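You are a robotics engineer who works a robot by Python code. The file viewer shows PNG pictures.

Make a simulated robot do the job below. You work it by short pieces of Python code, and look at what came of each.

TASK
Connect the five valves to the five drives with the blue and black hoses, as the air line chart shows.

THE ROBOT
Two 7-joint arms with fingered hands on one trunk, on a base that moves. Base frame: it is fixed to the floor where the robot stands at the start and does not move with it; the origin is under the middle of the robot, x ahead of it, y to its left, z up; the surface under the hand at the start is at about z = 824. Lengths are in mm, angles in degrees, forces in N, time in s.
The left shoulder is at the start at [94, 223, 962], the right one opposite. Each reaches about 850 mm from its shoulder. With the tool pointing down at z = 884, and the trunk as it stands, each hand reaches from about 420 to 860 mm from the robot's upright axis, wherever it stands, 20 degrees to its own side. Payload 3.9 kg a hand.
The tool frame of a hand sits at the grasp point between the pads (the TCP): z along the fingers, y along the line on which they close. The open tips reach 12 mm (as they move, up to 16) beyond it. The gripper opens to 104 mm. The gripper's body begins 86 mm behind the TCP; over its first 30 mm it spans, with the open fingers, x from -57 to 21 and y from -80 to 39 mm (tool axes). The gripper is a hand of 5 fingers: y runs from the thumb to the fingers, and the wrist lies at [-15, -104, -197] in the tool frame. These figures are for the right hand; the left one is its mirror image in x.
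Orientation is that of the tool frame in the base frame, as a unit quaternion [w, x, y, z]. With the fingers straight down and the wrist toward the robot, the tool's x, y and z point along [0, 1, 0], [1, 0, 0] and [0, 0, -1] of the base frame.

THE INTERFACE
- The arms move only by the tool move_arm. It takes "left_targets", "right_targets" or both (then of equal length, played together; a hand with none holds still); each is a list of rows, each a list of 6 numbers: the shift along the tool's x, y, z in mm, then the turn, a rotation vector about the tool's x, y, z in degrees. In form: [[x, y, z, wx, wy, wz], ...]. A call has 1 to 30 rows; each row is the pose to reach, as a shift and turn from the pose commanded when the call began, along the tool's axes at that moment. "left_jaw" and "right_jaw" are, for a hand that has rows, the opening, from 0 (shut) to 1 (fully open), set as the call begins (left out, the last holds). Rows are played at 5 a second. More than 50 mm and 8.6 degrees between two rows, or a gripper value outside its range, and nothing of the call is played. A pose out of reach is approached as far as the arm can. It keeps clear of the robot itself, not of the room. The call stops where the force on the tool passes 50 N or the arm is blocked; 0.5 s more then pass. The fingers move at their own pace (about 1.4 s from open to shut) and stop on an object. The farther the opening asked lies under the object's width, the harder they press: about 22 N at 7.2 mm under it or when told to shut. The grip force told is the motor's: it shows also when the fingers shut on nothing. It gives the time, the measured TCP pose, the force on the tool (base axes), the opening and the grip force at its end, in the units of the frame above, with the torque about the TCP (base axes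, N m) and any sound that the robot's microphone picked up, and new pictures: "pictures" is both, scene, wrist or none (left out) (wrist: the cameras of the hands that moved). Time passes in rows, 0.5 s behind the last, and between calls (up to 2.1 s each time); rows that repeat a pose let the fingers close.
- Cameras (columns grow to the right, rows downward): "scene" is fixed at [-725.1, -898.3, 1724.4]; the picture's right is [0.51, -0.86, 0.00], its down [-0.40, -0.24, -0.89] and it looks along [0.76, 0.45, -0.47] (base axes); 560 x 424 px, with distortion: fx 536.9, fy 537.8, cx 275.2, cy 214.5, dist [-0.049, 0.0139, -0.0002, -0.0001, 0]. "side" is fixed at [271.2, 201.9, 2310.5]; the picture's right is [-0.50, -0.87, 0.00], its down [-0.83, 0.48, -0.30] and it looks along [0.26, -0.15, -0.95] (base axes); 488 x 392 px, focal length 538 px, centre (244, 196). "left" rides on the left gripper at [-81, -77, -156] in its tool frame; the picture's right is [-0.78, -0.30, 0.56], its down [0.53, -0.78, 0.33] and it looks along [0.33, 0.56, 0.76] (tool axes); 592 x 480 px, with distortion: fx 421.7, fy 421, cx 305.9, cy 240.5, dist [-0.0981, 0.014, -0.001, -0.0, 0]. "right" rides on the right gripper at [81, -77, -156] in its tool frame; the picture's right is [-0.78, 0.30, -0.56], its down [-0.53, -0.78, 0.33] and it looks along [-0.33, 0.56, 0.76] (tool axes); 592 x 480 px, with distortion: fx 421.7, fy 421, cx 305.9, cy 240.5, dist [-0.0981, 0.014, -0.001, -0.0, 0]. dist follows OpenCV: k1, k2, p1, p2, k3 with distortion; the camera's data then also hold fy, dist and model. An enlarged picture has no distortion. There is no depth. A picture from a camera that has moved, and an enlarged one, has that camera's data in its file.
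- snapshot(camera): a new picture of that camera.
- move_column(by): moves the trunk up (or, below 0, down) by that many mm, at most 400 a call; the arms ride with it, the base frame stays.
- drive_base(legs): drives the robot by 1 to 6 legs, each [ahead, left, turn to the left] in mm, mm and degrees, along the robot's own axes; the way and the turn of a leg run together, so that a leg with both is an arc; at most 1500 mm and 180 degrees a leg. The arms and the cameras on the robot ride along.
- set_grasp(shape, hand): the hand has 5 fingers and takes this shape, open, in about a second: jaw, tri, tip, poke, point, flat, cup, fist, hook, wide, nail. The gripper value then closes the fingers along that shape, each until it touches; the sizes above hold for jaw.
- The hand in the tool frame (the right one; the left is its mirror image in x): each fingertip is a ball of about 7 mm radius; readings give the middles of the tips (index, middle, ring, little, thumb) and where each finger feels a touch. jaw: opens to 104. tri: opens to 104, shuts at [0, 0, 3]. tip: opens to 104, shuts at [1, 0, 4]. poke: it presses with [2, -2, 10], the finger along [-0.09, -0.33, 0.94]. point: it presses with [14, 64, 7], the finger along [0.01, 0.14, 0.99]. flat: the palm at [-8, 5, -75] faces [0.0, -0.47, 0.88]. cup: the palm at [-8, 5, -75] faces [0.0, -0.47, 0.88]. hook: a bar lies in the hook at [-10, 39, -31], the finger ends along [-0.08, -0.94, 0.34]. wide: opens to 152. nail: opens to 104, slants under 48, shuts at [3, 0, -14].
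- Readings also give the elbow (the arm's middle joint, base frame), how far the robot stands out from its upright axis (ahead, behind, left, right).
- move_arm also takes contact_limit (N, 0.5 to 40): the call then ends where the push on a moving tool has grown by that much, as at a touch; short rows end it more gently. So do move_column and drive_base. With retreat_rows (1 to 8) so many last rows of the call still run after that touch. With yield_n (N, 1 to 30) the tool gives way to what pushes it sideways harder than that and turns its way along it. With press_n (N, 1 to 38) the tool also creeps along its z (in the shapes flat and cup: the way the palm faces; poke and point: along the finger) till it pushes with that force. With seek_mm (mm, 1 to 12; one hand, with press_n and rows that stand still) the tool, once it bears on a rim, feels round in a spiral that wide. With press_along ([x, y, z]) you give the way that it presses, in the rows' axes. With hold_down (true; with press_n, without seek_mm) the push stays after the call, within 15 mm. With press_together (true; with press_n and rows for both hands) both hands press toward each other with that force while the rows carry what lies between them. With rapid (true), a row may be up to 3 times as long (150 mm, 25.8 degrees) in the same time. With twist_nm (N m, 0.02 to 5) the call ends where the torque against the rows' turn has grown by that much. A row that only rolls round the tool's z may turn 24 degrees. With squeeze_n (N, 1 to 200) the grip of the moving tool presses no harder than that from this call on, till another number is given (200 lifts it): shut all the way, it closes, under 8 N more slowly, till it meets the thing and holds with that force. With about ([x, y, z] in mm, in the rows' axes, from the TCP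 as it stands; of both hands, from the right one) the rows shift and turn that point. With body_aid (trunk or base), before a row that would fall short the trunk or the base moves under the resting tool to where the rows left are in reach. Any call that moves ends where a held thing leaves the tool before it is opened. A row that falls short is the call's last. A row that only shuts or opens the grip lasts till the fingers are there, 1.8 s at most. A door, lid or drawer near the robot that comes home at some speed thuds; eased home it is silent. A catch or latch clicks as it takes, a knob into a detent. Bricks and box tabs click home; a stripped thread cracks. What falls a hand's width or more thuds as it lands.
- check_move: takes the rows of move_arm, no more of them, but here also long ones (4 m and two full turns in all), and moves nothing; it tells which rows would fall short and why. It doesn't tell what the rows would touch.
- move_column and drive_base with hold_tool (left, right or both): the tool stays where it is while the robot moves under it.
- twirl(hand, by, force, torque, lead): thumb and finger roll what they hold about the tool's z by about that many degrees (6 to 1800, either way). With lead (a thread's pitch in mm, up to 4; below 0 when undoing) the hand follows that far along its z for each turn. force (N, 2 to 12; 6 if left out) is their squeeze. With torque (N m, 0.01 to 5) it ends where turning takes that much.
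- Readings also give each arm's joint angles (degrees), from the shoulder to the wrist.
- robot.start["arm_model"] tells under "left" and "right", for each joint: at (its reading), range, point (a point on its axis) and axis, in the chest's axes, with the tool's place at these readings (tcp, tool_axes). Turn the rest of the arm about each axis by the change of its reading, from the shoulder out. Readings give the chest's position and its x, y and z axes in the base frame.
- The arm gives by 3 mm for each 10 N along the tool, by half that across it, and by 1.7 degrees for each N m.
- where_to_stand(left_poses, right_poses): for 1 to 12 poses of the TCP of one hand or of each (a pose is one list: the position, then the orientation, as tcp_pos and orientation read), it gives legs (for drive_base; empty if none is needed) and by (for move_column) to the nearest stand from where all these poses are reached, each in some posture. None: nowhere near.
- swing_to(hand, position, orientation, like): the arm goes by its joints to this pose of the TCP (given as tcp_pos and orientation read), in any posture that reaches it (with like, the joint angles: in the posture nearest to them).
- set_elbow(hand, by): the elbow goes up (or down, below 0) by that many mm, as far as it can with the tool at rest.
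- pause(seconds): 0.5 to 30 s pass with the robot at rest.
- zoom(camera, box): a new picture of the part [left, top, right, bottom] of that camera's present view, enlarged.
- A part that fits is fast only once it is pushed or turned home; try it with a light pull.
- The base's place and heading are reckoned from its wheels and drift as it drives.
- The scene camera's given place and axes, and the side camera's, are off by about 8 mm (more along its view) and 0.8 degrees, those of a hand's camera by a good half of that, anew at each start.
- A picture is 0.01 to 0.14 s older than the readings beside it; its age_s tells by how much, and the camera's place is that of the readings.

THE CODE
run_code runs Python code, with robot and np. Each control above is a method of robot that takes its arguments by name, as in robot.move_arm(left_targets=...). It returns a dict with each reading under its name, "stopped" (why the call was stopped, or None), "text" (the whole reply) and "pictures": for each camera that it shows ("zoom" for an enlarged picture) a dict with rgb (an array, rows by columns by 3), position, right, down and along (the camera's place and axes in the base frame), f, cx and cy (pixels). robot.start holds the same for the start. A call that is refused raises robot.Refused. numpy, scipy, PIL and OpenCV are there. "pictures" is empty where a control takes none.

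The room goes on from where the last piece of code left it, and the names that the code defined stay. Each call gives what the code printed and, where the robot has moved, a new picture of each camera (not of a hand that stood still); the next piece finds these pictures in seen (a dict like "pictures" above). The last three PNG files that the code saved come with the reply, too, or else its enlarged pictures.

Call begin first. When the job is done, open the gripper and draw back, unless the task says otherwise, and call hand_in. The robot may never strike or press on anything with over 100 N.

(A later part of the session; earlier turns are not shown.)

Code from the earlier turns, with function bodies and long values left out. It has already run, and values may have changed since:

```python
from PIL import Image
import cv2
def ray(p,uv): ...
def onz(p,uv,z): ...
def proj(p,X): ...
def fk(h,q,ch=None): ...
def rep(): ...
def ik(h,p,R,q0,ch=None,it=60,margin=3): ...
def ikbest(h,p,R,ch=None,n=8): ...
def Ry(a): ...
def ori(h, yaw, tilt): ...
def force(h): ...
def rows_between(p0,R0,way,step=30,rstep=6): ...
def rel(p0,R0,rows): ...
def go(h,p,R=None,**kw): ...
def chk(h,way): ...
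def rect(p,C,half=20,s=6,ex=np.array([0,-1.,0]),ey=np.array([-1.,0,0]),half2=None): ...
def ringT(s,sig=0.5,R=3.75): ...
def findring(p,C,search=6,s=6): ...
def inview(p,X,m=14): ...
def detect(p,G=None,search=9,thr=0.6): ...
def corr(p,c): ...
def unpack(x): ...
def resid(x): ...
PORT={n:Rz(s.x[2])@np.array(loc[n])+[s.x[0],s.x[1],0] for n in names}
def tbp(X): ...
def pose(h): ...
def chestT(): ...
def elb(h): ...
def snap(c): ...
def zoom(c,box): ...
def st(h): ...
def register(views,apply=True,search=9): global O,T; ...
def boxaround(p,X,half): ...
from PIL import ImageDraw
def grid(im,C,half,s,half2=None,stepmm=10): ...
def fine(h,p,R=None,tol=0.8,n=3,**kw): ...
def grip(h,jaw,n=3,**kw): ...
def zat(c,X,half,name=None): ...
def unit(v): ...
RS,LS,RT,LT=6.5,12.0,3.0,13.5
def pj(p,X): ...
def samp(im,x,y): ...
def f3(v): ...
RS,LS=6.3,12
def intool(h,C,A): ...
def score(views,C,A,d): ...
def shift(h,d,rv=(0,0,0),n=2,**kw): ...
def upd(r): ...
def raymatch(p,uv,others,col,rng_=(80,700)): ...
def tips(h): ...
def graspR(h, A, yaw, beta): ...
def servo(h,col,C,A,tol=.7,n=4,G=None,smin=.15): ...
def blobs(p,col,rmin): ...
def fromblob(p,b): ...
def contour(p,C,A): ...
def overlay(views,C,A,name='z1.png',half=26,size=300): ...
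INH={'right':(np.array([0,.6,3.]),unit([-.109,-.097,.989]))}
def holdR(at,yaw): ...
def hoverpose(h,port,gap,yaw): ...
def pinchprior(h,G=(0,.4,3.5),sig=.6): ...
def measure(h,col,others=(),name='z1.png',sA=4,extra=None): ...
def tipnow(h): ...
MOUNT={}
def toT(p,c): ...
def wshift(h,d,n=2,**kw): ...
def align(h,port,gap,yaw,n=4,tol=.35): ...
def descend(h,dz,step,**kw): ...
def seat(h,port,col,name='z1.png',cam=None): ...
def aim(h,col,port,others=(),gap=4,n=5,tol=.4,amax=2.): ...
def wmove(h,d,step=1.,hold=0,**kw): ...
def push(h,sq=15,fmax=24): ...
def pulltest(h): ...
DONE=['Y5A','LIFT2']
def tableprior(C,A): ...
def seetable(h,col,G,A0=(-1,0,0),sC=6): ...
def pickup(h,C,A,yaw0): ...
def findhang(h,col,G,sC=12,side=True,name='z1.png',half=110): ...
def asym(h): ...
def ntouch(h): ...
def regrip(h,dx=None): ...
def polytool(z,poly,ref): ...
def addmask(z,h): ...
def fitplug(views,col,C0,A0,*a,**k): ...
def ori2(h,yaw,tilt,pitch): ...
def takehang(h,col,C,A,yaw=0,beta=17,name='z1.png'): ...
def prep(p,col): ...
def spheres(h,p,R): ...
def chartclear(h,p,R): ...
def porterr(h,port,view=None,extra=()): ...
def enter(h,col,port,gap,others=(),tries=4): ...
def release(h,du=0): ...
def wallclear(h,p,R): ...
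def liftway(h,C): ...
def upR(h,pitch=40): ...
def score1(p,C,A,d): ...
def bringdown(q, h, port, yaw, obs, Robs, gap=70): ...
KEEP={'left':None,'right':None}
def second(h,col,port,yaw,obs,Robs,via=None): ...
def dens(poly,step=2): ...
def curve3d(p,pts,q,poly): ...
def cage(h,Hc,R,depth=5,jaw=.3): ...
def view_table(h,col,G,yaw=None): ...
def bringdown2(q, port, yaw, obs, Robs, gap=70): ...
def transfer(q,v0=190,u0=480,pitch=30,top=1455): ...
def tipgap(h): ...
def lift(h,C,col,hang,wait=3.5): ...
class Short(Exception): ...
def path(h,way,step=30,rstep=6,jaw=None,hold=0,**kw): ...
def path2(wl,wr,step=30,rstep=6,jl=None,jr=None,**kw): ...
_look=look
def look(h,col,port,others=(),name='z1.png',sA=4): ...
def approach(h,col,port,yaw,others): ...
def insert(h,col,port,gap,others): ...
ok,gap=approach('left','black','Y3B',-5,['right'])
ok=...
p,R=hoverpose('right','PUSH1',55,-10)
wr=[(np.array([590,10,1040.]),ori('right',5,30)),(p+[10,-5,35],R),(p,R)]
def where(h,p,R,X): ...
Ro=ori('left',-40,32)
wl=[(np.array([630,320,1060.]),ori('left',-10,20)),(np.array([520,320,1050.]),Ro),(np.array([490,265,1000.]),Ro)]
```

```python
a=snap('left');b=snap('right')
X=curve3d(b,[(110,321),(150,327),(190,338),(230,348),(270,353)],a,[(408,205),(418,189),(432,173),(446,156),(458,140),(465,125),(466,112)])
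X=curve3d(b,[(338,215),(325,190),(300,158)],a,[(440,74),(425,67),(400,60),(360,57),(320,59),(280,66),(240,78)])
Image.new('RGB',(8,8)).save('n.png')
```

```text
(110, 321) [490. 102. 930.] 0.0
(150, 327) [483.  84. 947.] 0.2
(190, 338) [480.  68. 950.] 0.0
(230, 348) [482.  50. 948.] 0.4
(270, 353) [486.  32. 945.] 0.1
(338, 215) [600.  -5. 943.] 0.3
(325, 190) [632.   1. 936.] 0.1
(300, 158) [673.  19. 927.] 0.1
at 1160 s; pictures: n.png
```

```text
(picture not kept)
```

```python
h='right';p,R=hoverpose(h,'PUSH1',55,-10)
path(h,[(p+[18,8,0],R),(p+[18,8,-33],R),(p+[0,0,-36],R)],step=6,rstep=3,contact_limit=5);tips(h)
KEEP[h]=None;d,a,s=look(h,'black','PUSH1',['left'])
KEEP[h]=INH[h];ok,gap=aim(h,'black','PUSH1',['left']);print(ok,gap,force(h))
```

```text
right open 4.1 grip 6.3 [[9.2, 9.1, 4.0], [-9.8, 9.3, 4.5], [0.8, -9.7, 2.6]] [[4.9, 5.4, 3.5], [-5.9, 4.6, 4.3], None, None, [-0.2, -3.9, 2.9]]
  look PUSH1 ct [-1.7  1.2  5.6] at [-0.248, -0.07, 0.966] | d [0.96, 0.84, -19.13] ang 1.2 sc [0.3, 0.35] rings [1, 1]
  look PUSH1 ct [-1.7  1.2  5.6] at [-0.246, -0.07, 0.967] | d [0.97, 0.83, -19.13] ang 1.1 sc [0.3, 0.34] rings [1, 1]
  look PUSH1 ct [-1.8  1.3  5.6] at [-0.258, -0.064, 0.964] | d [-0.93, 0.86, -4.12] ang 1.8 sc [0.29, 0.34] rings [1, 2]
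  look PUSH1 ct [-1.9  1.4  5.6] at [-0.262, -0.059, 0.963] | d [1.45, -0.63, -5.24] ang 0.6 sc [0.29, 0.31] rings [1, 1]
  look PUSH1 ct [-1.9  1.3  5.6] at [-0.265, -0.063, 0.962] | d [-1.08, 0.64, -1.49] ang 0.7 sc [0.28, 0.32] rings [1, 2]
  look PUSH1 ct [-1.9  1.2  5.6] at [-0.274, -0.061, 0.96] | d [-0.47, -0.52, -5.13] ang 1.3 sc [0.29, 0.34] rings [0, 2]
False 5.133670679383954 [-0.4 -0.3  0.4]
at 1167 s; pictures: scene, right, side, z1.png
```

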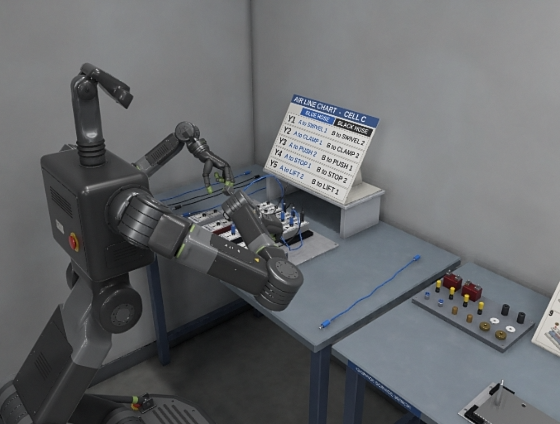

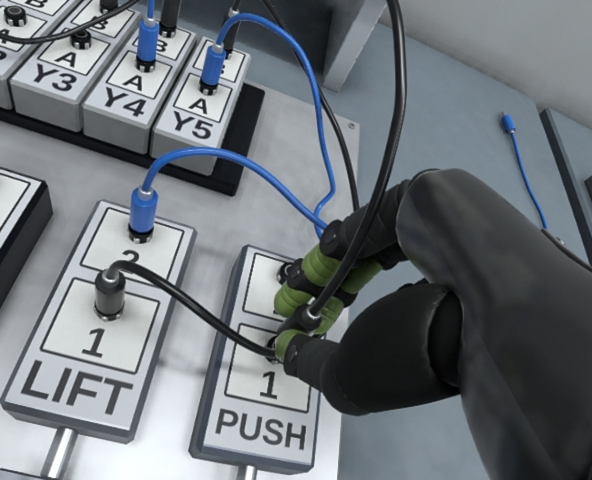

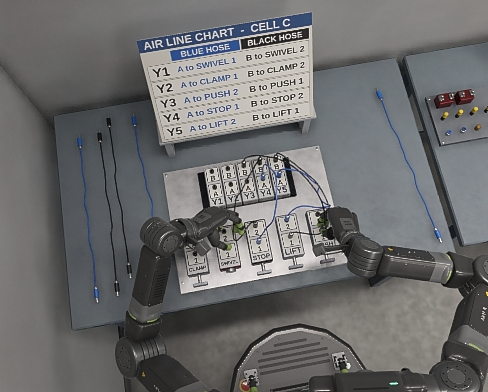

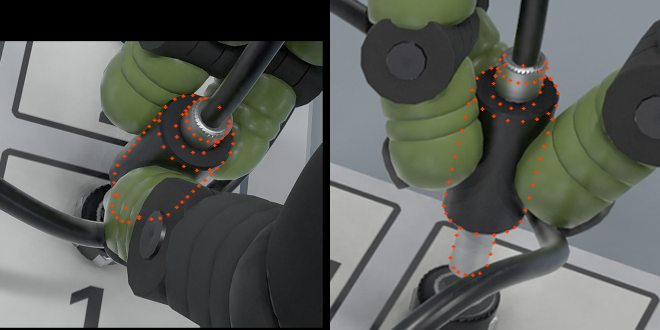

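```python
import inspect
st()
print(DONE)
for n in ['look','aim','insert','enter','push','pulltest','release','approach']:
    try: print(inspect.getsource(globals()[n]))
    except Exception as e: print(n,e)
```

```text
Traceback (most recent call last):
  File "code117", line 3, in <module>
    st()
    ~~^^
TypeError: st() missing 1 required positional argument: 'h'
at 1167 s; pictures: none, as the robot has not moved
```

```python
import inspect
st('right'); st('left')
print(DONE)
```

```text
right [496.8  22.8 907.4] F [-0.4 -0.3  0.4] open 4.1 grip 6.7 q [54.3, 40.1, -65.1, 124.3, 26.3, -85.8, 85.9] elb [ 277.  -301.4 1023. ]
left [489.2 265.8 999.8] F [-0.6  0.8 -0.2] open 31.2 grip 0.0 q [44.5, 35.8, -19.8, 101.2, 84.7, -89.9, 9.9] elb [257.6 528.4 990.1]
['Y5A', 'LIFT2', 'Y5B', 'LIFT1', 'Y4B', 'STOP2', 'Y4A', 'STOP1', 'Y3B']
at 1167 s; pictures: none, as the robot has not moved
```

```python
r=look('right','black','PUSH1',['left'])
print(r)
```

```text
look PUSH1 ct [-1.8  1.3  5.4] at [-0.267, -0.057, 0.962] | d [-0.73, -0.72, -5.28] ang 0.9 sc [0.3, 0.35] rings [0, 2]
(array([-0.7, -0.7, -5.3]), array([ 0., -0., -1.]), 0.35)
at 1167 s; pictures: z1.png
```

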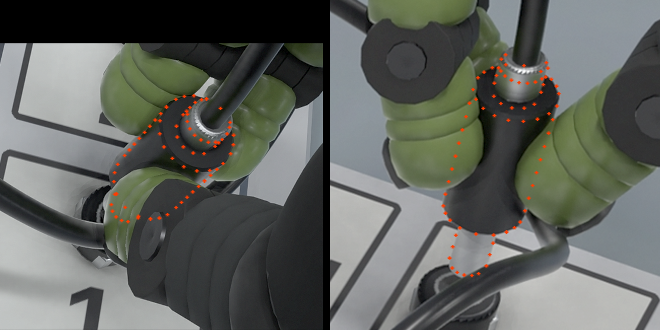

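```python
a=zat('right',PORT['PUSH1']+[0,0,5],40);b=zat('left',PORT['PUSH1']+[0,0,5],40)
print(a['rgb'].shape,a['position'],b['position'])
ims=[np.array(Image.fromarray(x['rgb']).resize((600,600))) for x in (a,b)]
Image.fromarray(np.hstack(ims)).save('z1.png')
Image.fromarray(snap('left')['rgb']).save('z2.png')
```

```text
(483, 592, 3) [ 418.4   76.9 1075.3] [ 438.   324.8 1170.3]
at 1167 s; pictures: z1.png, z2.png
```

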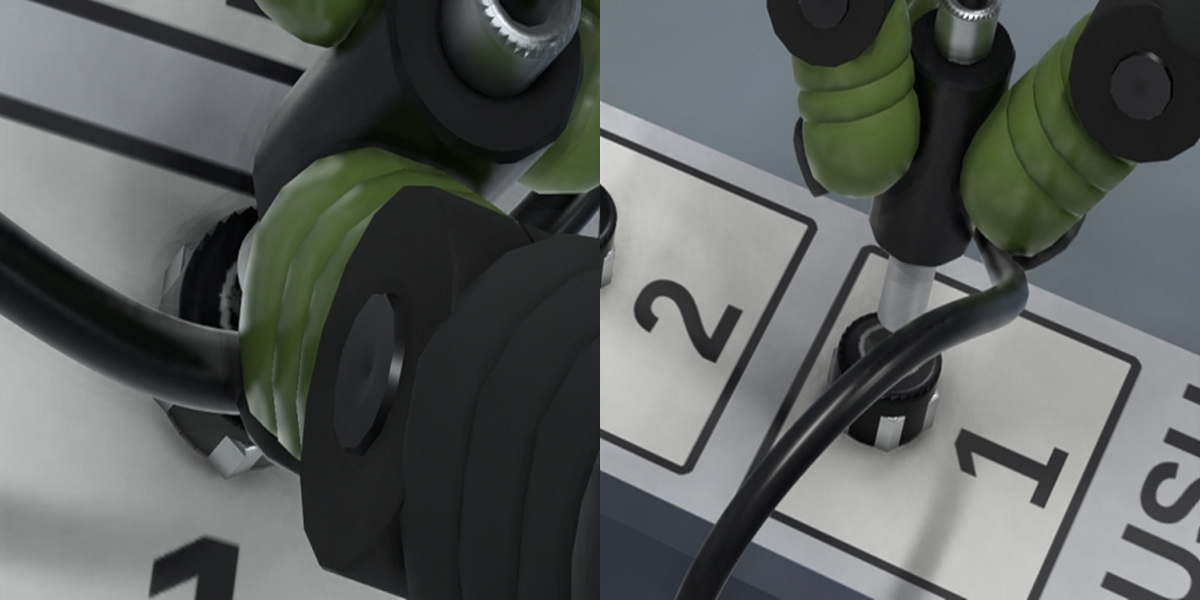

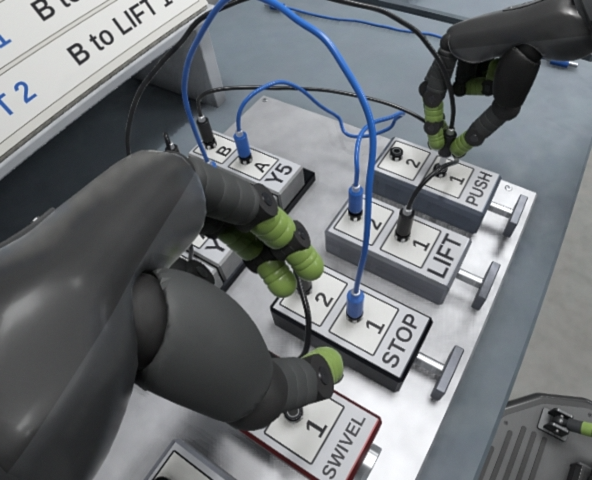

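```python
wmove('right',[-0.5,-0.5,0],1,hold=1)
ok=insert('right','black','PUSH1',5.3,['left']);print(ok,DONE)
```

```text
enter: went 2.8 F [0.1 0.1 1.3] stop
  look PUSH1 ct [-1.8  1.4  5.4] at [-0.258, -0.069, 0.964] | d [0.18, -0.03, 1.84] ang 0.3 sc [0.28, 0.31] rings [0, 2]
  enter: went -0.4 F [-0.8 -0.3  1. ] stop
  look PUSH1 ct [-1.8  1.4  5.4] at [-0.26, -0.076, 0.963] | d [-0.38, -0.05, 0.79] ang 0.8 sc [0.27, 0.3] rings [0, 2]
  enter: went 0.2 F [ 0.3 -0.8  0.5] stop
  look PUSH1 ct [-1.8  1.3  5.4] at [-0.259, -0.066, 0.964] | d [0.2, -0.56, 1.78] ang 0.3 sc [0.27, 0.33] rings [0, 2]
  enter: went 1.4 F [ 0.  -0.7  1.3] stop
  look PUSH1 ct [-1.8  1.4  5.3] at [-0.253, -0.073, 0.965] | d [0.88, 1.54, 2.38] ang 0.5 sc [0.27, 0.29] rings [1, 2]
   push 8 went 0.8 F [ 0.2 -1.7 10.1] grip 15.5 3.3 [] 
   push 12 went 2.7 F [-1.5 -4.  13.9] grip 14.9 3.8 [] 
   push 15 went 4.5 F [ 0.9 -3.1 16.3] grip 15.2 3.9 [] 
   push 18 went 7.7 F [-0.  -3.  17.7] grip 15.0 4.2 [] 
   push 21 went 8.6 F [-0.8 -4.2 21.7] grip 15.2 4.3 [] 
   push 23 went 8.1 F [-0.8 -1.3 23.7] grip 15.2 4.4 [] 
   push 25 went 8.4 F [-2.2 -2.1 26.5] grip 15.3 4.4 [] 
False ['Y5A', 'LIFT2', 'Y5B', 'LIFT1', 'Y4B', 'STOP2', 'Y4A', 'STOP1', 'Y3B']
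at 1186 s; pictures: scene, right, side, z1.png
```

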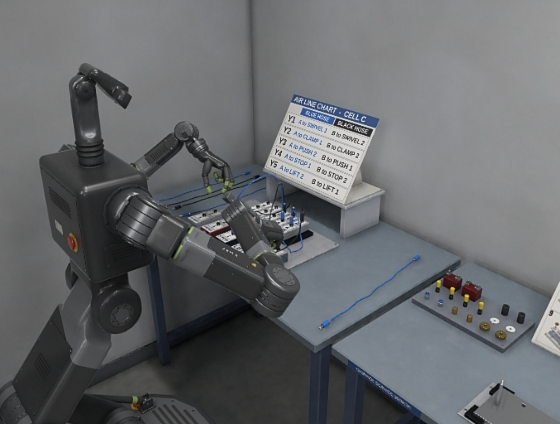

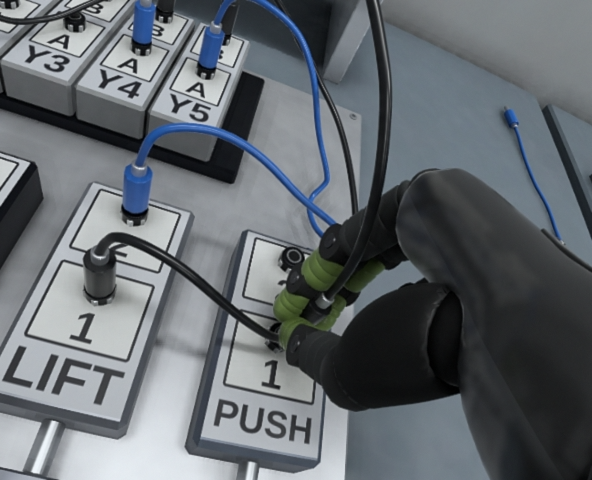

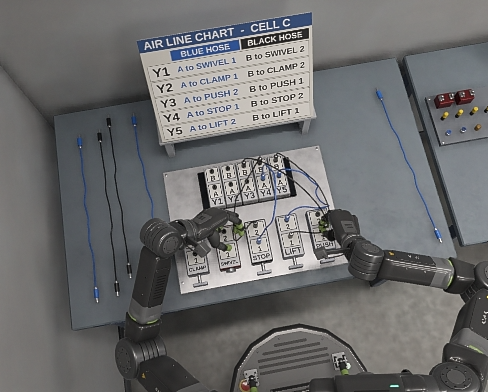

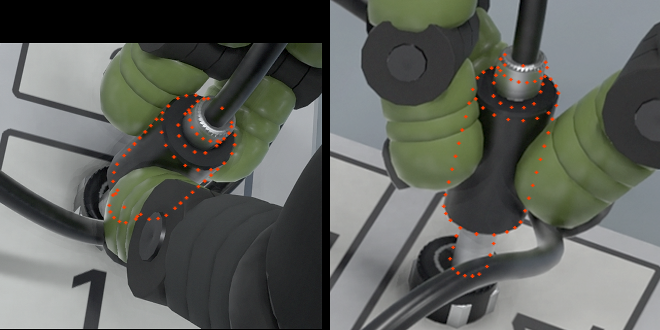

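```python
wmove('right',[0,0,7],1.5);st('right');tips('right')
a=zat('right',PORT['PUSH1']+[0,0,5],40);b=zat('left',PORT['PUSH1']+[0,0,5],40)
ims=[np.array(Image.fromarray(x['rgb']).resize((600,600))) for x in (a,b)]
Image.fromarray(np.hstack(ims)).save('z1.png')
```

```text
right [495.   19.1 891.2] F [-0.6 -1.2 15.6] open 4.4 grip 15.0 q [51.1, 41.0, -65.0, 123.8, 22.9, -82.9, 85.7] elb [ 263.5 -304.8 1014.9]
right open 4.4 grip 15.0 [[8.2, 4.6, 3.4], [-10.1, 10.7, 4.5], [0.8, -5.4, 1.2]] [[6.1, 5.3, 2.6], [-5.6, 8.6, 3.4], None, None, [-0.5, -0.1, 2.7]]
at 1187 s; pictures: scene, side, z1.png
```

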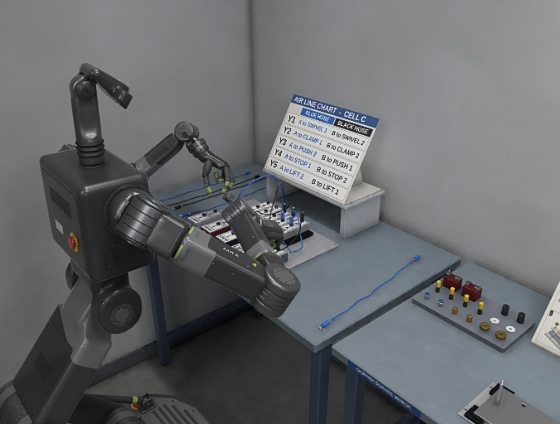

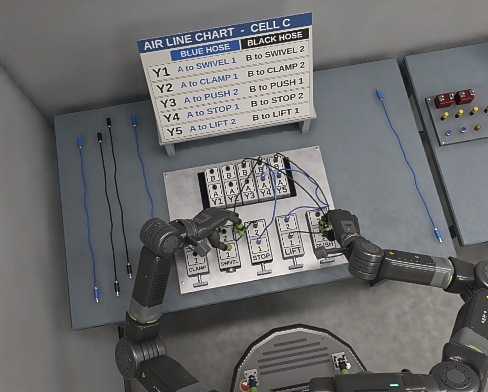

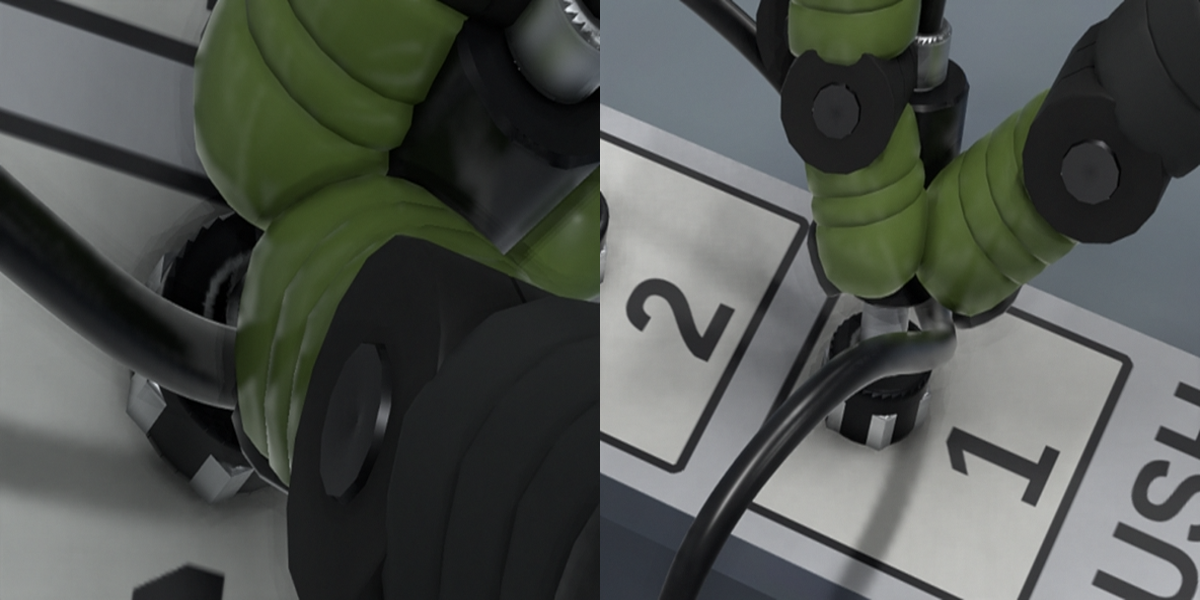

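```python
for i in range(6):
    if force('right')[2]<4: break
    wmove('right',[0,0,2],1.5);print(pose('right')[0],force('right'))
tips('right')
p,R=pose('right')
vs=[zat('right',PORT['PUSH1']+[0,0,22],45),zat('left',PORT['PUSH1']+[0,0,22],45)]
ims=[np.array(Image.fromarray(x['rgb']).resize((600,600))) for x in vs]
Image.fromarray(np.hstack(ims)).save('z1.png')
print(LS,LT,PORT['PUSH1'])
```

```text
[494.   18.9 892. ] [-0.4 -0.6 14. ]
[493.9  18.9 892.2] [ 0.5 -0.1 11.1]
[493.9  18.8 892.5] [-0.7  0.2  7.6]
[493.3  18.5 892.4] [-0.  -1.2  3.7]
right open 3.7 grip 15.4 [[8.2, 4.6, 3.4], [-10.1, 10.7, 4.5], [0.8, -5.4, 1.2]] [[6.1, 4.9, 2.3], [-6.0, 7.9, 4.6], None, None, [-0.1, 0.6, 2.6]]
12 13.5 [497.7  21.  871. ]
at 1189 s; pictures: scene, side, z1.png
```

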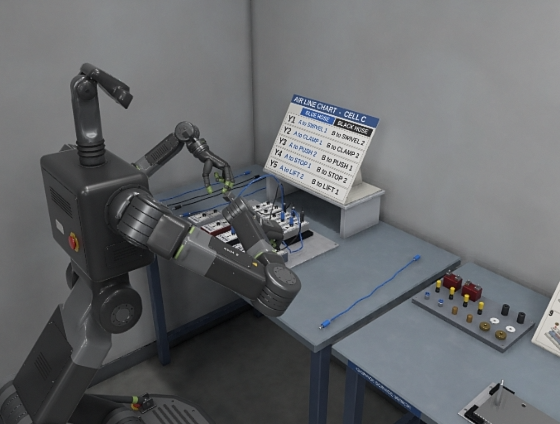

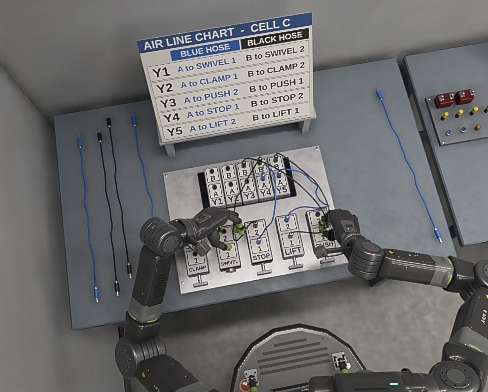

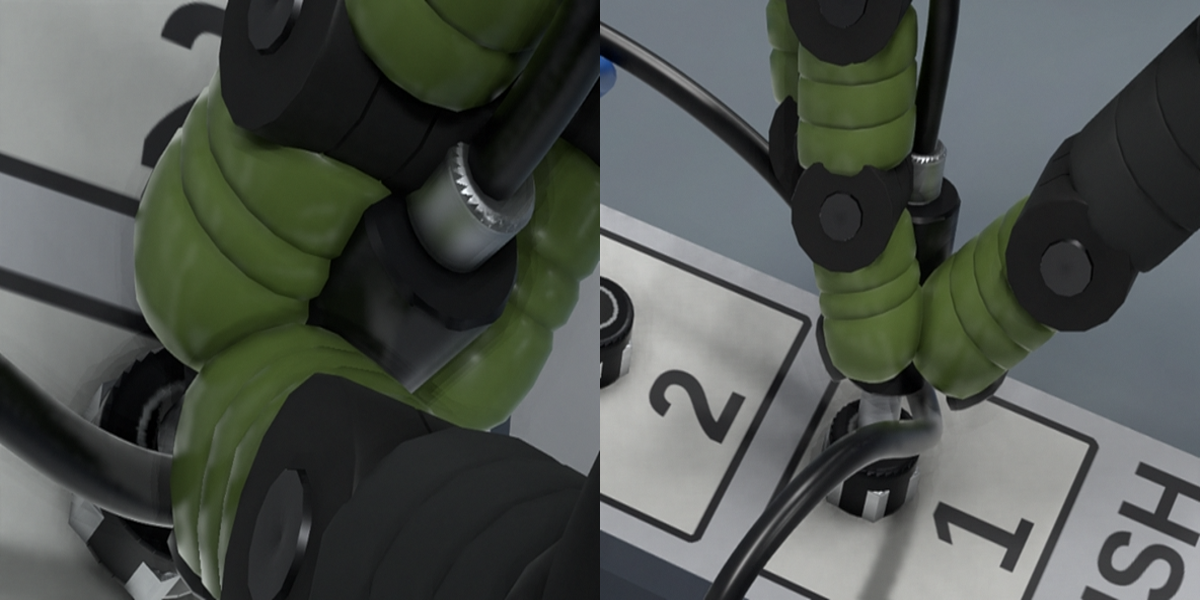

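```python
P_=PORT['PUSH1']
for c in ('right','left'):
    full=snap(c);z=zat(c,P_+[0,0,22],45)
    print(c,porterr(c,'PUSH1',full,[z]))
    d=detect(full,{n:PORT[n] for n in PORT if n not in DONE},5,.55)
    print({n:(np.round(x[0]-PORT[n],1),x[2:] ) for n,x in d.items()})
def ringdraw(z,P,rs=(3,5.5),dz=0,size=700):
    im=Image.fromarray(z['rgb']).convert('RGB');k=size/im.size[0];im=im.resize((size,int(im.size[1]*k)));dr=ImageDraw.Draw(im)
    for r in rs:
        for t in np.linspace(0,2*np.pi,24,endpoint=False):
            x,y=proj(z,P+[r*np.cos(t),r*np.sin(t),dz])[0]*k;dr.ellipse([x-1.5,y-1.5,x+1.5,y+1.5],fill='red')
    return np.array(im)[:size]
from PIL import ImageDraw
vs=[zat('right',P_+[0,0,3],22),zat('left',P_+[0,0,3],26)]
ims=[ringdraw(z,P_) for z in vs];m=min(i.shape[0] for i in ims)
Image.fromarray(np.hstack([i[:m] for i in ims])).save('z1.png')
```

```text
right (array([-0.5,  0.5, -0.5]), 1)
{'PUSH2': (array([-0.9,  0.6,  0. ]), (0.9715698957443237,))}
left (array([-0.8, -0.9,  0.5]), 1)
{'SWIVEL1': (array([-0.8, -1.4,  0. ]), (0.5919970273971558,)), 'PUSH2': (array([-0.6, -1.5,  0. ]), (0.6890038847923279,))}
at 1189 s; pictures: z1.png
```

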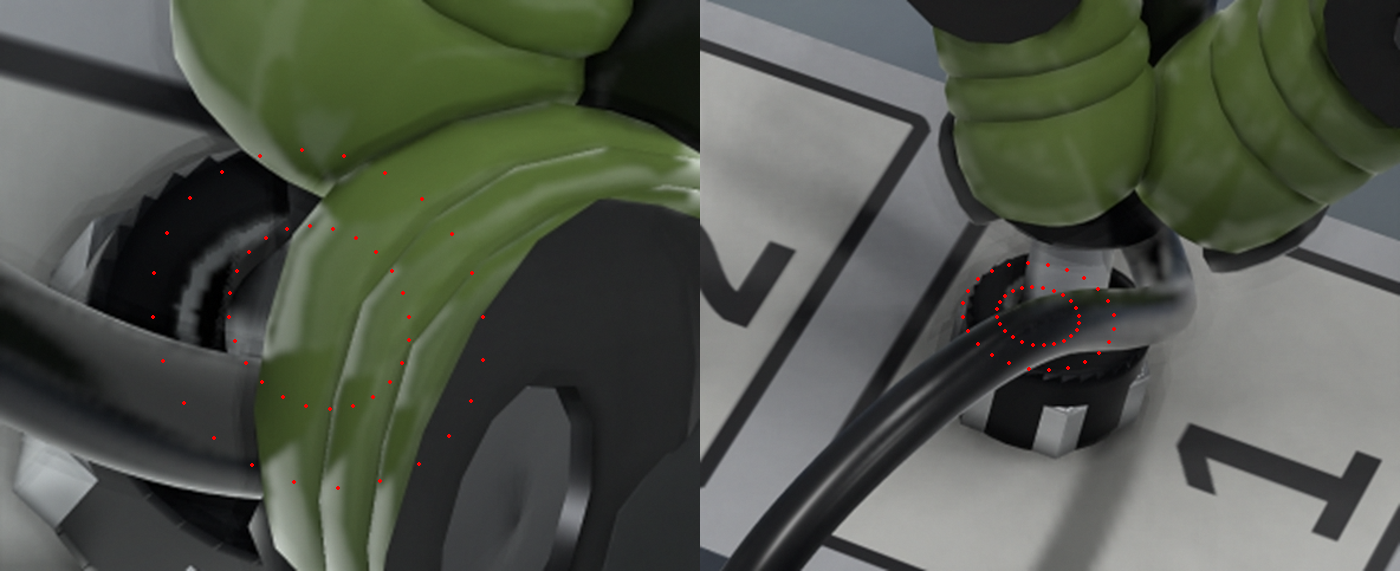

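```python
print(pose('right')[0],force('right'))
wmove('right',[0,0,4.5],1.5,hold=2);print(pose('right')[0],force('right'));tips('right')
vs=[zat('right',P_+[0,0,3],22),zat('left',P_+[0,0,3],26)]
for z in vs: print(z['position'],f3(z['right']),f3(z['down']),f3(z['along']),z['f'],z['rgb'].shape)
def gam(im,g=.6): return (255*(im/255.)**g).astype(np.uint8)
ims=[gam(np.array(Image.fromarray(z['rgb']).resize((z['rgb'].shape[1]*5//4,z['rgb'].shape[0]*5//4),Image.BICUBIC))) for z in vs];m=min(i.shape[0] for i in ims)
Image.fromarray(np.hstack([i[:m] for i in ims])).save('z1.png')
```

```text
[493.3  18.5 892.4] [-0.  -1.2  3.7]
[494.6  20.  892.4] [-0.6 -0.7 -3.4]
right open 3.6 grip 15.1 [[8.2, 4.6, 3.4], [-10.1, 10.7, 4.5], [0.8, -5.4, 1.2]] [[5.0, 5.3, 2.3], [-6.1, 7.9, 4.3], None, None, [0.0, -0.6, 2.2]]
[ 416.2   74.1 1060.3] [0.114, -0.925, 0.363] [-0.808, -0.299, -0.508] [0.578, -0.236, -0.781] 5591.4 (483, 592, 3)
[ 439.4  325.7 1171.4] [-0.844, -0.533, -0.062] [-0.409, 0.715, -0.567] [0.347, -0.453, -0.821] 4599.6 (483, 592, 3)
at 1190 s; pictures: scene, side, z1.png
```

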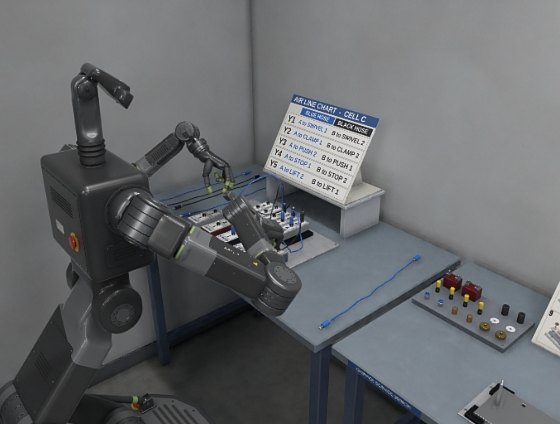

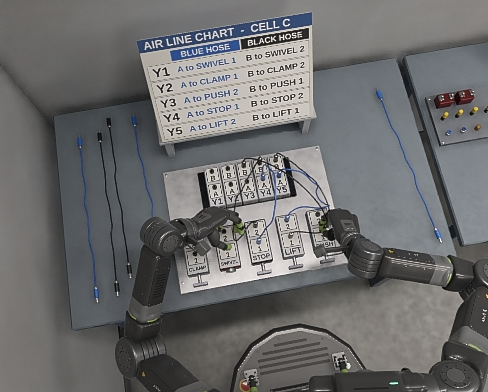

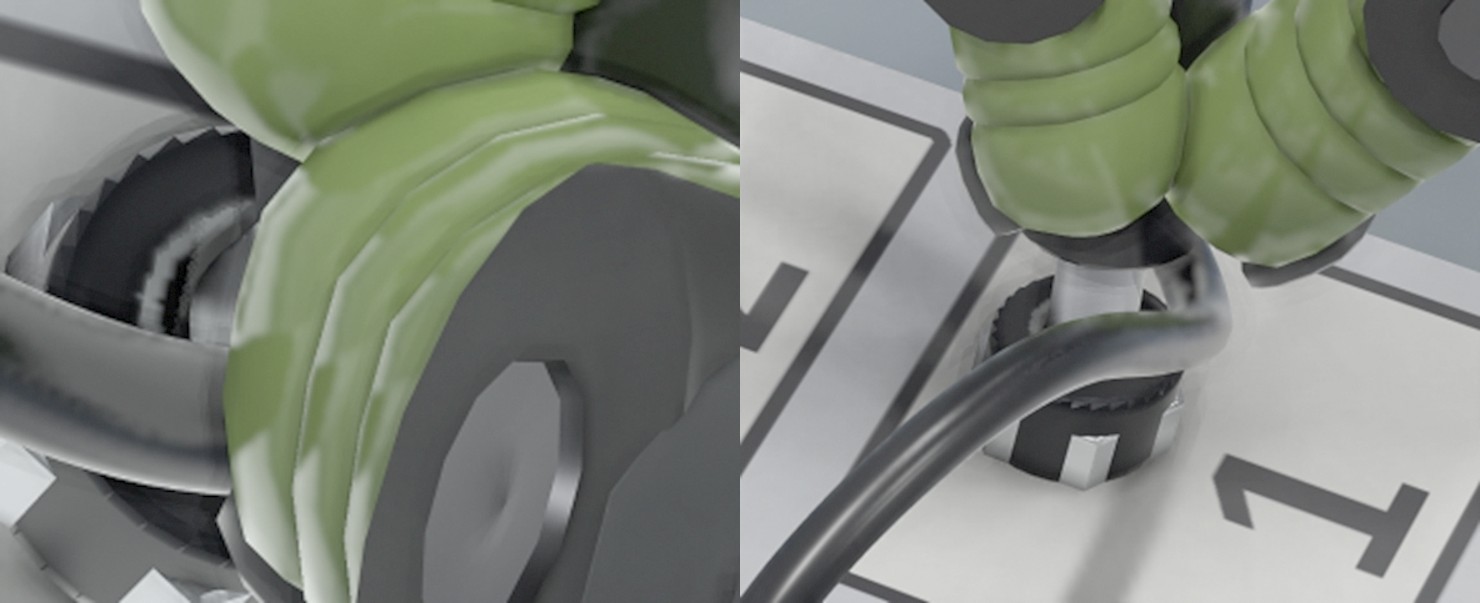

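```python
z=zat('left',P_+[0,0,22],40);zr=zat('right',P_+[0,0,22],40)
e=np.array([-.6,-1.3,.4])
im=gam(z['rgb']).copy();k=2;im=cv2.resize(im,None,fx=k,fy=k,interpolation=cv2.INTER_CUBIC)
for hh in range(0,50,5):
    x,y=proj(z,P_+e+[0,0,hh])[0]*k;cv2.circle(im,(int(x),int(y)),3,(255,0,0),-1);cv2.putText(im,str(hh),(int(x)+8,int(y)),0,.5,(255,255,0),1)
for r_,hh in [(7,0),(6.3,13),(6.3,37)]:
  for t in np.linspace(0,2*np.pi,24,endpoint=False):
    x,y=proj(z,P_+e+[r_*np.cos(t),r_*np.sin(t),hh])[0]*k;cv2.circle(im,(int(x),int(y)),2,(0,255,255),-1)
Image.fromarray(im).save('z1.png')
im=gam(zr['rgb']).copy();im=cv2.resize(im,None,fx=k,fy=k,interpolation=cv2.INTER_CUBIC);e2=np.array([-.9,.6,0])
for hh in range(0,50,5):
    x,y=proj(zr,P_+e2+[0,0,hh])[0]*k;cv2.circle(im,(int(x),int(y)),3,(255,0,0),-1);cv2.putText(im,str(hh),(int(x)+8,int(y)),0,.5,(255,255,0),1)
for r_,hh in [(7,0),(6.3,13),(6.3,37)]:
  for t in np.linspace(0,2*np.pi,24,endpoint=False):
    x,y=proj(zr,P_+e2+[r_*np.cos(t),r_*np.sin(t),hh])[0]*k;cv2.circle(im,(int(x),int(y)),2,(0,255,255),-1)
Image.fromarray(im).save('z2.png')
```

```text
at 1190 s; pictures: z1.png, z2.png
```

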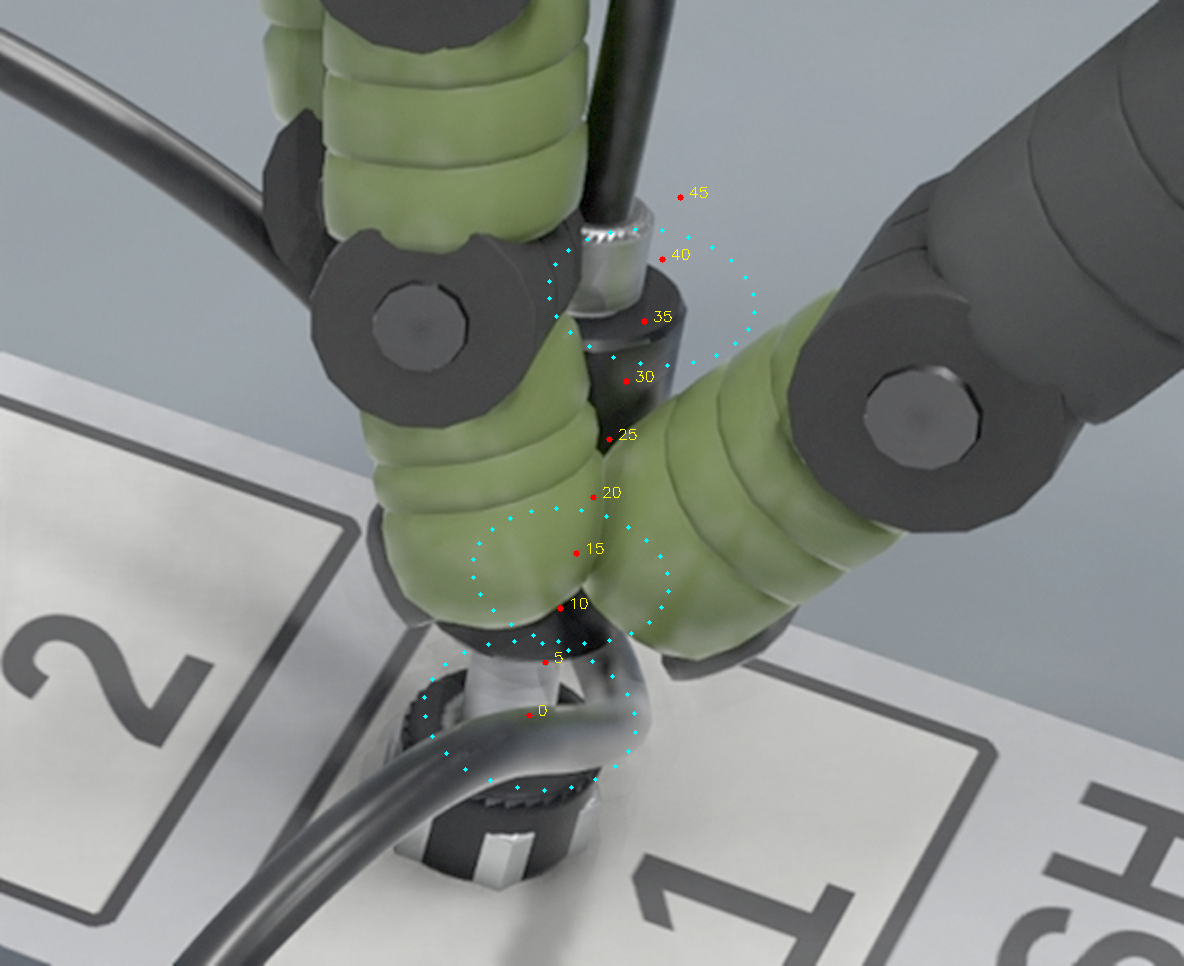

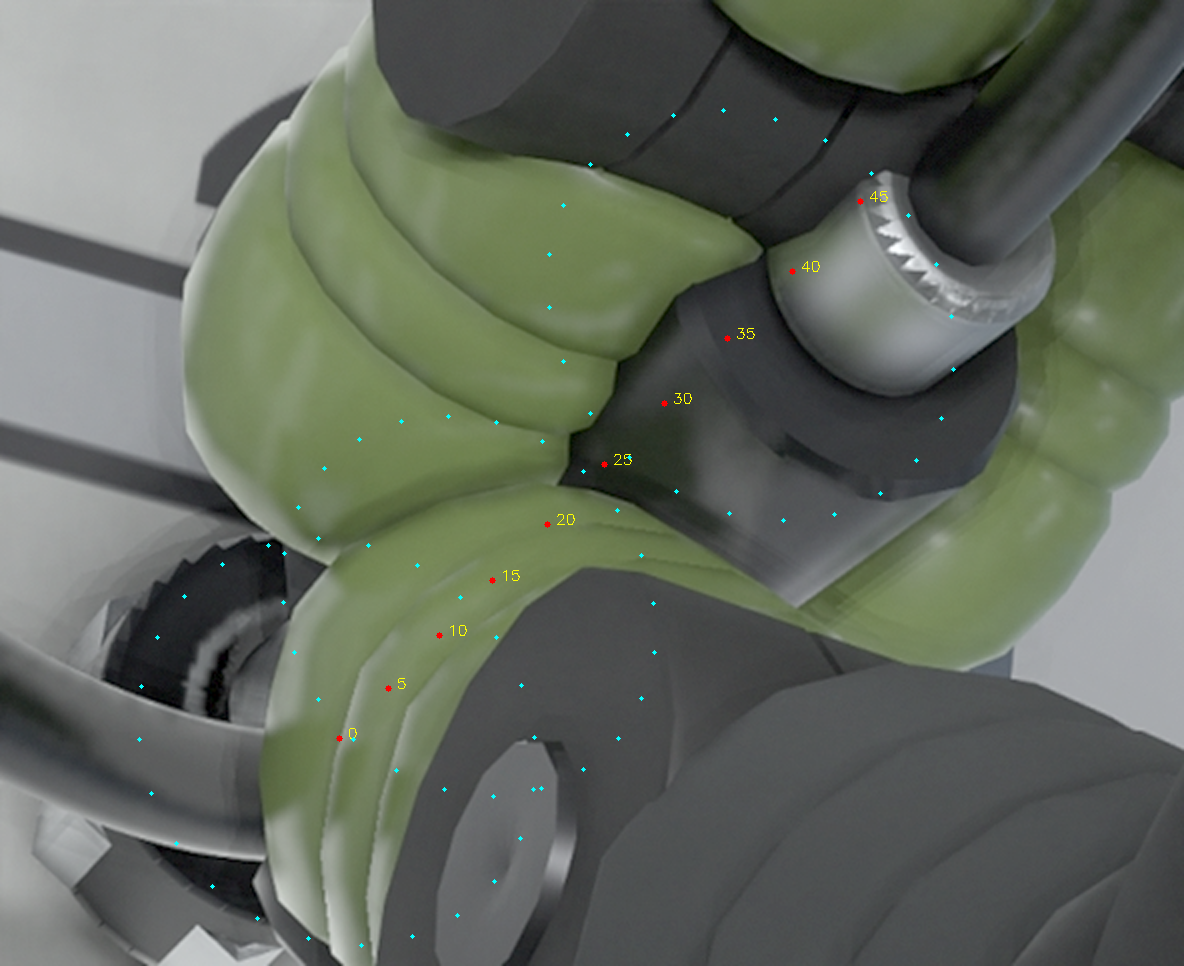

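```python
def tri2(a,ua,b,ub):
    o1,d1=ray(a,np.array(ua,float));o2,d2=ray(b,np.array(ub,float))
    t=np.linalg.lstsq(np.stack([d1,-d2],1),o2-o1,rcond=None)[0];X1=o1+t[0]*d1;X2=o2+t[1]*d2
    return (X1+X2)/2,np.linalg.norm(X1-X2)
pl=proj(z,P_)[0]*2;pr_=proj(zr,P_)[0]*2
ol=pl-np.array([503,733]);or_=pr_-np.array([301,723]);print(ol,or_)
for n,a_,b_ in [('ferr',(612,215),(965,245)),('slv',(598,292),(852,335))]:
    X,e_=tri2(z,(np.array(a_)+ol)/2,zr,(np.array(b_)+or_)/2);print(n,np.round(X-P_,1),round(e_,2))
print(np.round(onz(z,(np.array([520,590])+ol)/2,P_[2]+13)-P_,1) if True else '')
print(pose('right'))
```

```text
[ 9.8 -4.6] [58.9 -5.3]
ferr [ 3.7 -7.4 37.8] 0.46
slv [ 2.8 -6.2 32.4] 0.83
[ 1.4  0.4 13. ]
(array([494.6,  20. , 892.4]), array([[ 0.2,  1. ,  0.1],
       [ 1. , -0.2,  0.2],
       [ 0.3,  0.1, -1. ]]))
at 1190 s; pictures: none, as the robot has not moved
```

```python
from scipy.spatial.transform import Rotation as Rot
def pivot(h,Pv,rvw,n=4,d=(0,0,0),**kw):
    p,R=pose(h);rows=[]
    for i in range(1,n+1):
        Q=Rot.from_rotvec(np.radians(np.array(rvw,float))*i/n).as_matrix()
        dp=Pv+Q@(p-Pv)-p+np.array(d,float)*i/n
        rows.append(list(R.T@dp)+list(R.T@np.array(rvw,float)*i/n))
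    return upd(robot.move_arm(**{h+'_targets':rows+rows[-1:]},**kw))
Aup=unit([2.8,-6.2,34.4]);ax=unit(np.cross(Aup,[0,0,1.]))
wmove('right',[0,0,-2.5],1.5);print(force('right'))
for i in range(2):
    pivot('right',P_-[0,0,2],ax*5);print(pose('right')[0],force('right'))
tips('right')
z=zat('left',P_+[0,0,22],40);zr=zat('right',P_+[0,0,22],40)
Image.fromarray(np.hstack([gam(zr['rgb']),gam(z['rgb'])])).save('z1.png')
```

```text
[ 0.  -1.6  2.7]
[495.2  19.7 895.1] [-0.6 -0.9  3.5]
[493.5  22.3 893.8] [ 0.3 -1.1  2.1]
right open 3.6 grip 15.3 [[8.2, 4.6, 3.4], [-10.1, 10.7, 4.5], [0.8, -5.4, 1.2]] [[5.1, 5.6, 1.8], [-5.5, 8.6, 4.5], None, None, [-0.2, 0.5, 2.1]]
at 1194 s; pictures: scene, right, side, z1.png
```

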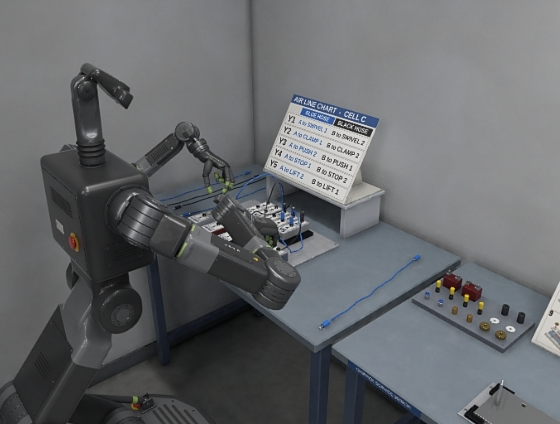

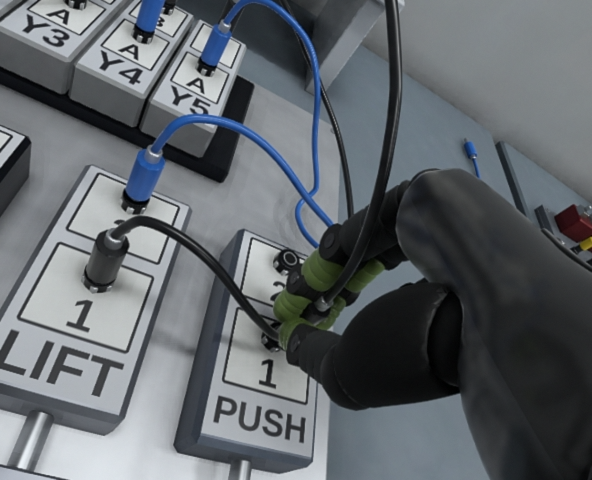

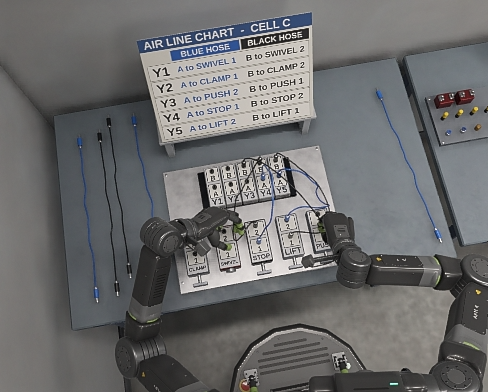

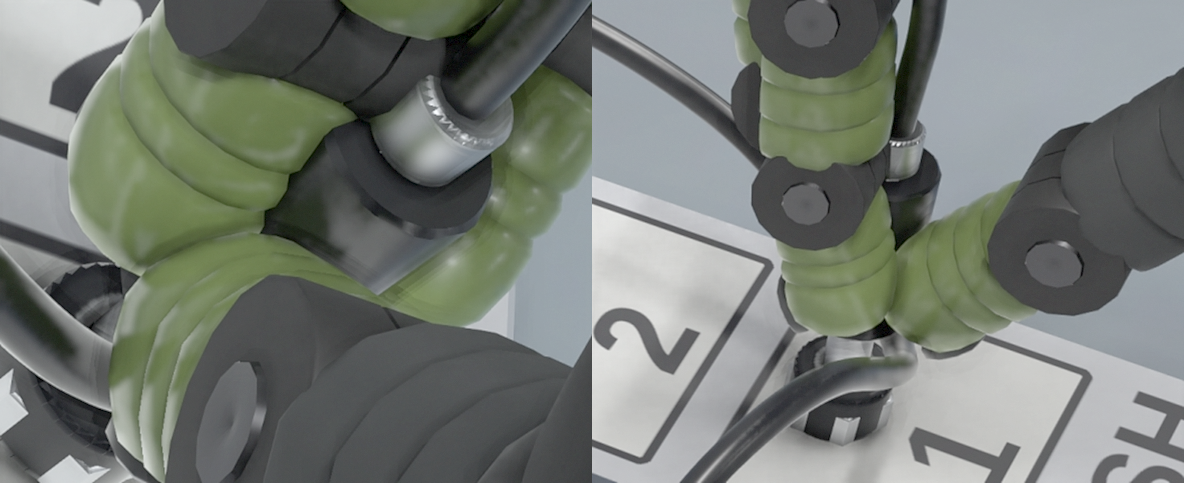

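```python
z0=pose('right')[0][2]
for i in range(6):
    r=wmove('right',[0,0,-2.5],1.25,contact_limit=14)
    print(pose('right')[0],round(z0-pose('right')[0][2],1),force('right'),r['heard'],bool(r['stopped']))
    if r['heard'] or force('right')[2]>13: break
tips('right')
z=zat('left',P_+[0,0,22],40);zr=zat('right',P_+[0,0,22],40)
Image.fromarray(np.hstack([gam(zr['rgb']),gam(z['rgb'])])).save('z1.png')
```

```text
[492.1  22.1 892. ] 1.8 [ 0.3 -1.3  4.4] [] False
[493.   21.4 892.2] 1.6 [ 0.3 -1.4  5. ] [] False
[494.3  22.2 889.3] 4.5 [ 0.8 -0.8  8.6] [] False
[494.6  21.8 887.4] 6.4 [-0.2 -1.3 10.1] [] False
[492.3  23.7 887.7] 6.1 [-0.2 -1.  12.8] [] False
[493.   22.4 886. ] 7.8 [-0.  -2.3 16.2] [] False
right open 3.6 grip 15.3 [[8.2, 4.6, 3.4], [-10.1, 10.7, 4.5], [0.8, -5.4, 1.2]] [[6.0, 5.9, 1.2], [-6.0, 8.0, 6.2], None, None, [0.3, -0.5, 1.9]]
at 1198 s; pictures: scene, right, side, z1.png
```

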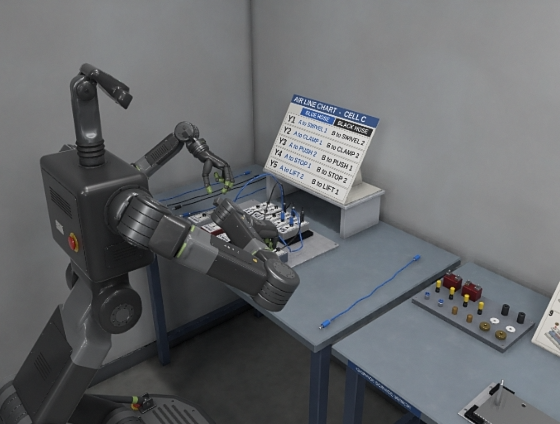

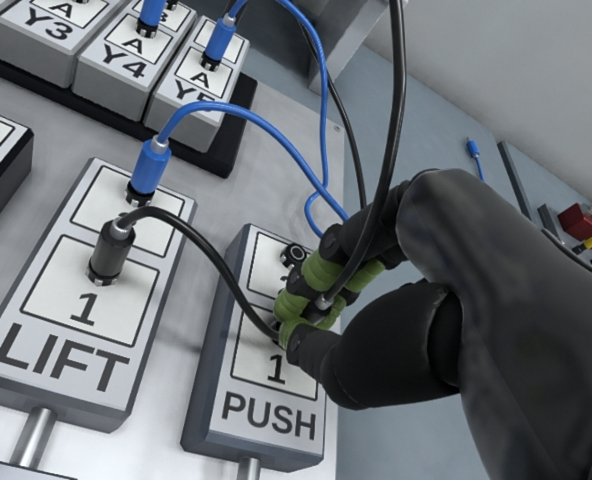

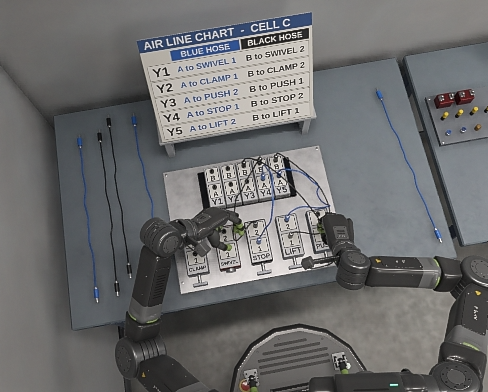

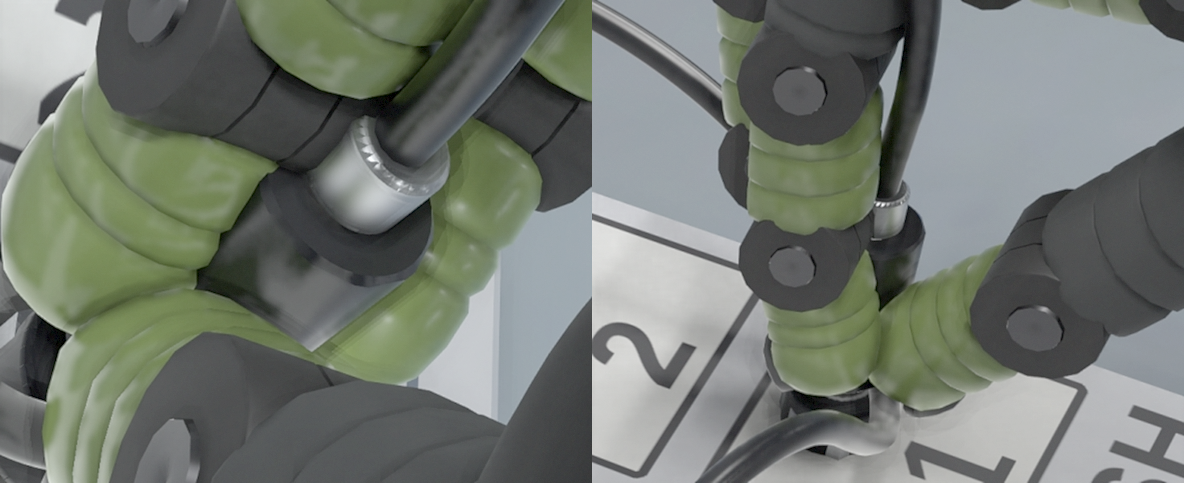

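```python
sn=False
for i in range(4):
    r=wmove('right',[0,0,-2],1.,contact_limit=14)
    print(pose('right')[0],round(z0-pose('right')[0][2],1),force('right'),r['heard'],bool(r['stopped']))
    if r['heard']: sn=True
    if r['heard'] or force('right')[2]>23: break
tips('right')
z=zat('left',P_+[0,0,22],40);zr=zat('right',P_+[0,0,22],40)
Image.fromarray(np.hstack([gam(zr['rgb']),gam(z['rgb'])])).save('z1.png')
if sn: DONE.append('PUSH1');print(pulltest('right'))
```

```text
[492.8  22.5 885.7] 8.1 [ 0.8 -1.9 18.1] [] False
[492.9  22.7 884.5] 9.3 [-1.3 -2.5 20.3] [] False
[491.3  22.9 880.6] 13.2 [-1.5 -1.9 19.8] ['heard: snap'] False
right open 4.1 grip 14.8 [[8.2, 4.6, 3.4], [-10.1, 10.7, 4.5], [0.8, -5.4, 1.2]] [[5.4, 4.6, 1.7], [-6.1, 8.9, 5.5], None, None, [0.7, -0.5, 1.7]]
   pull -6.0 rose 0.0 []
True
at 1203 s; pictures: scene, side, z1.png
```

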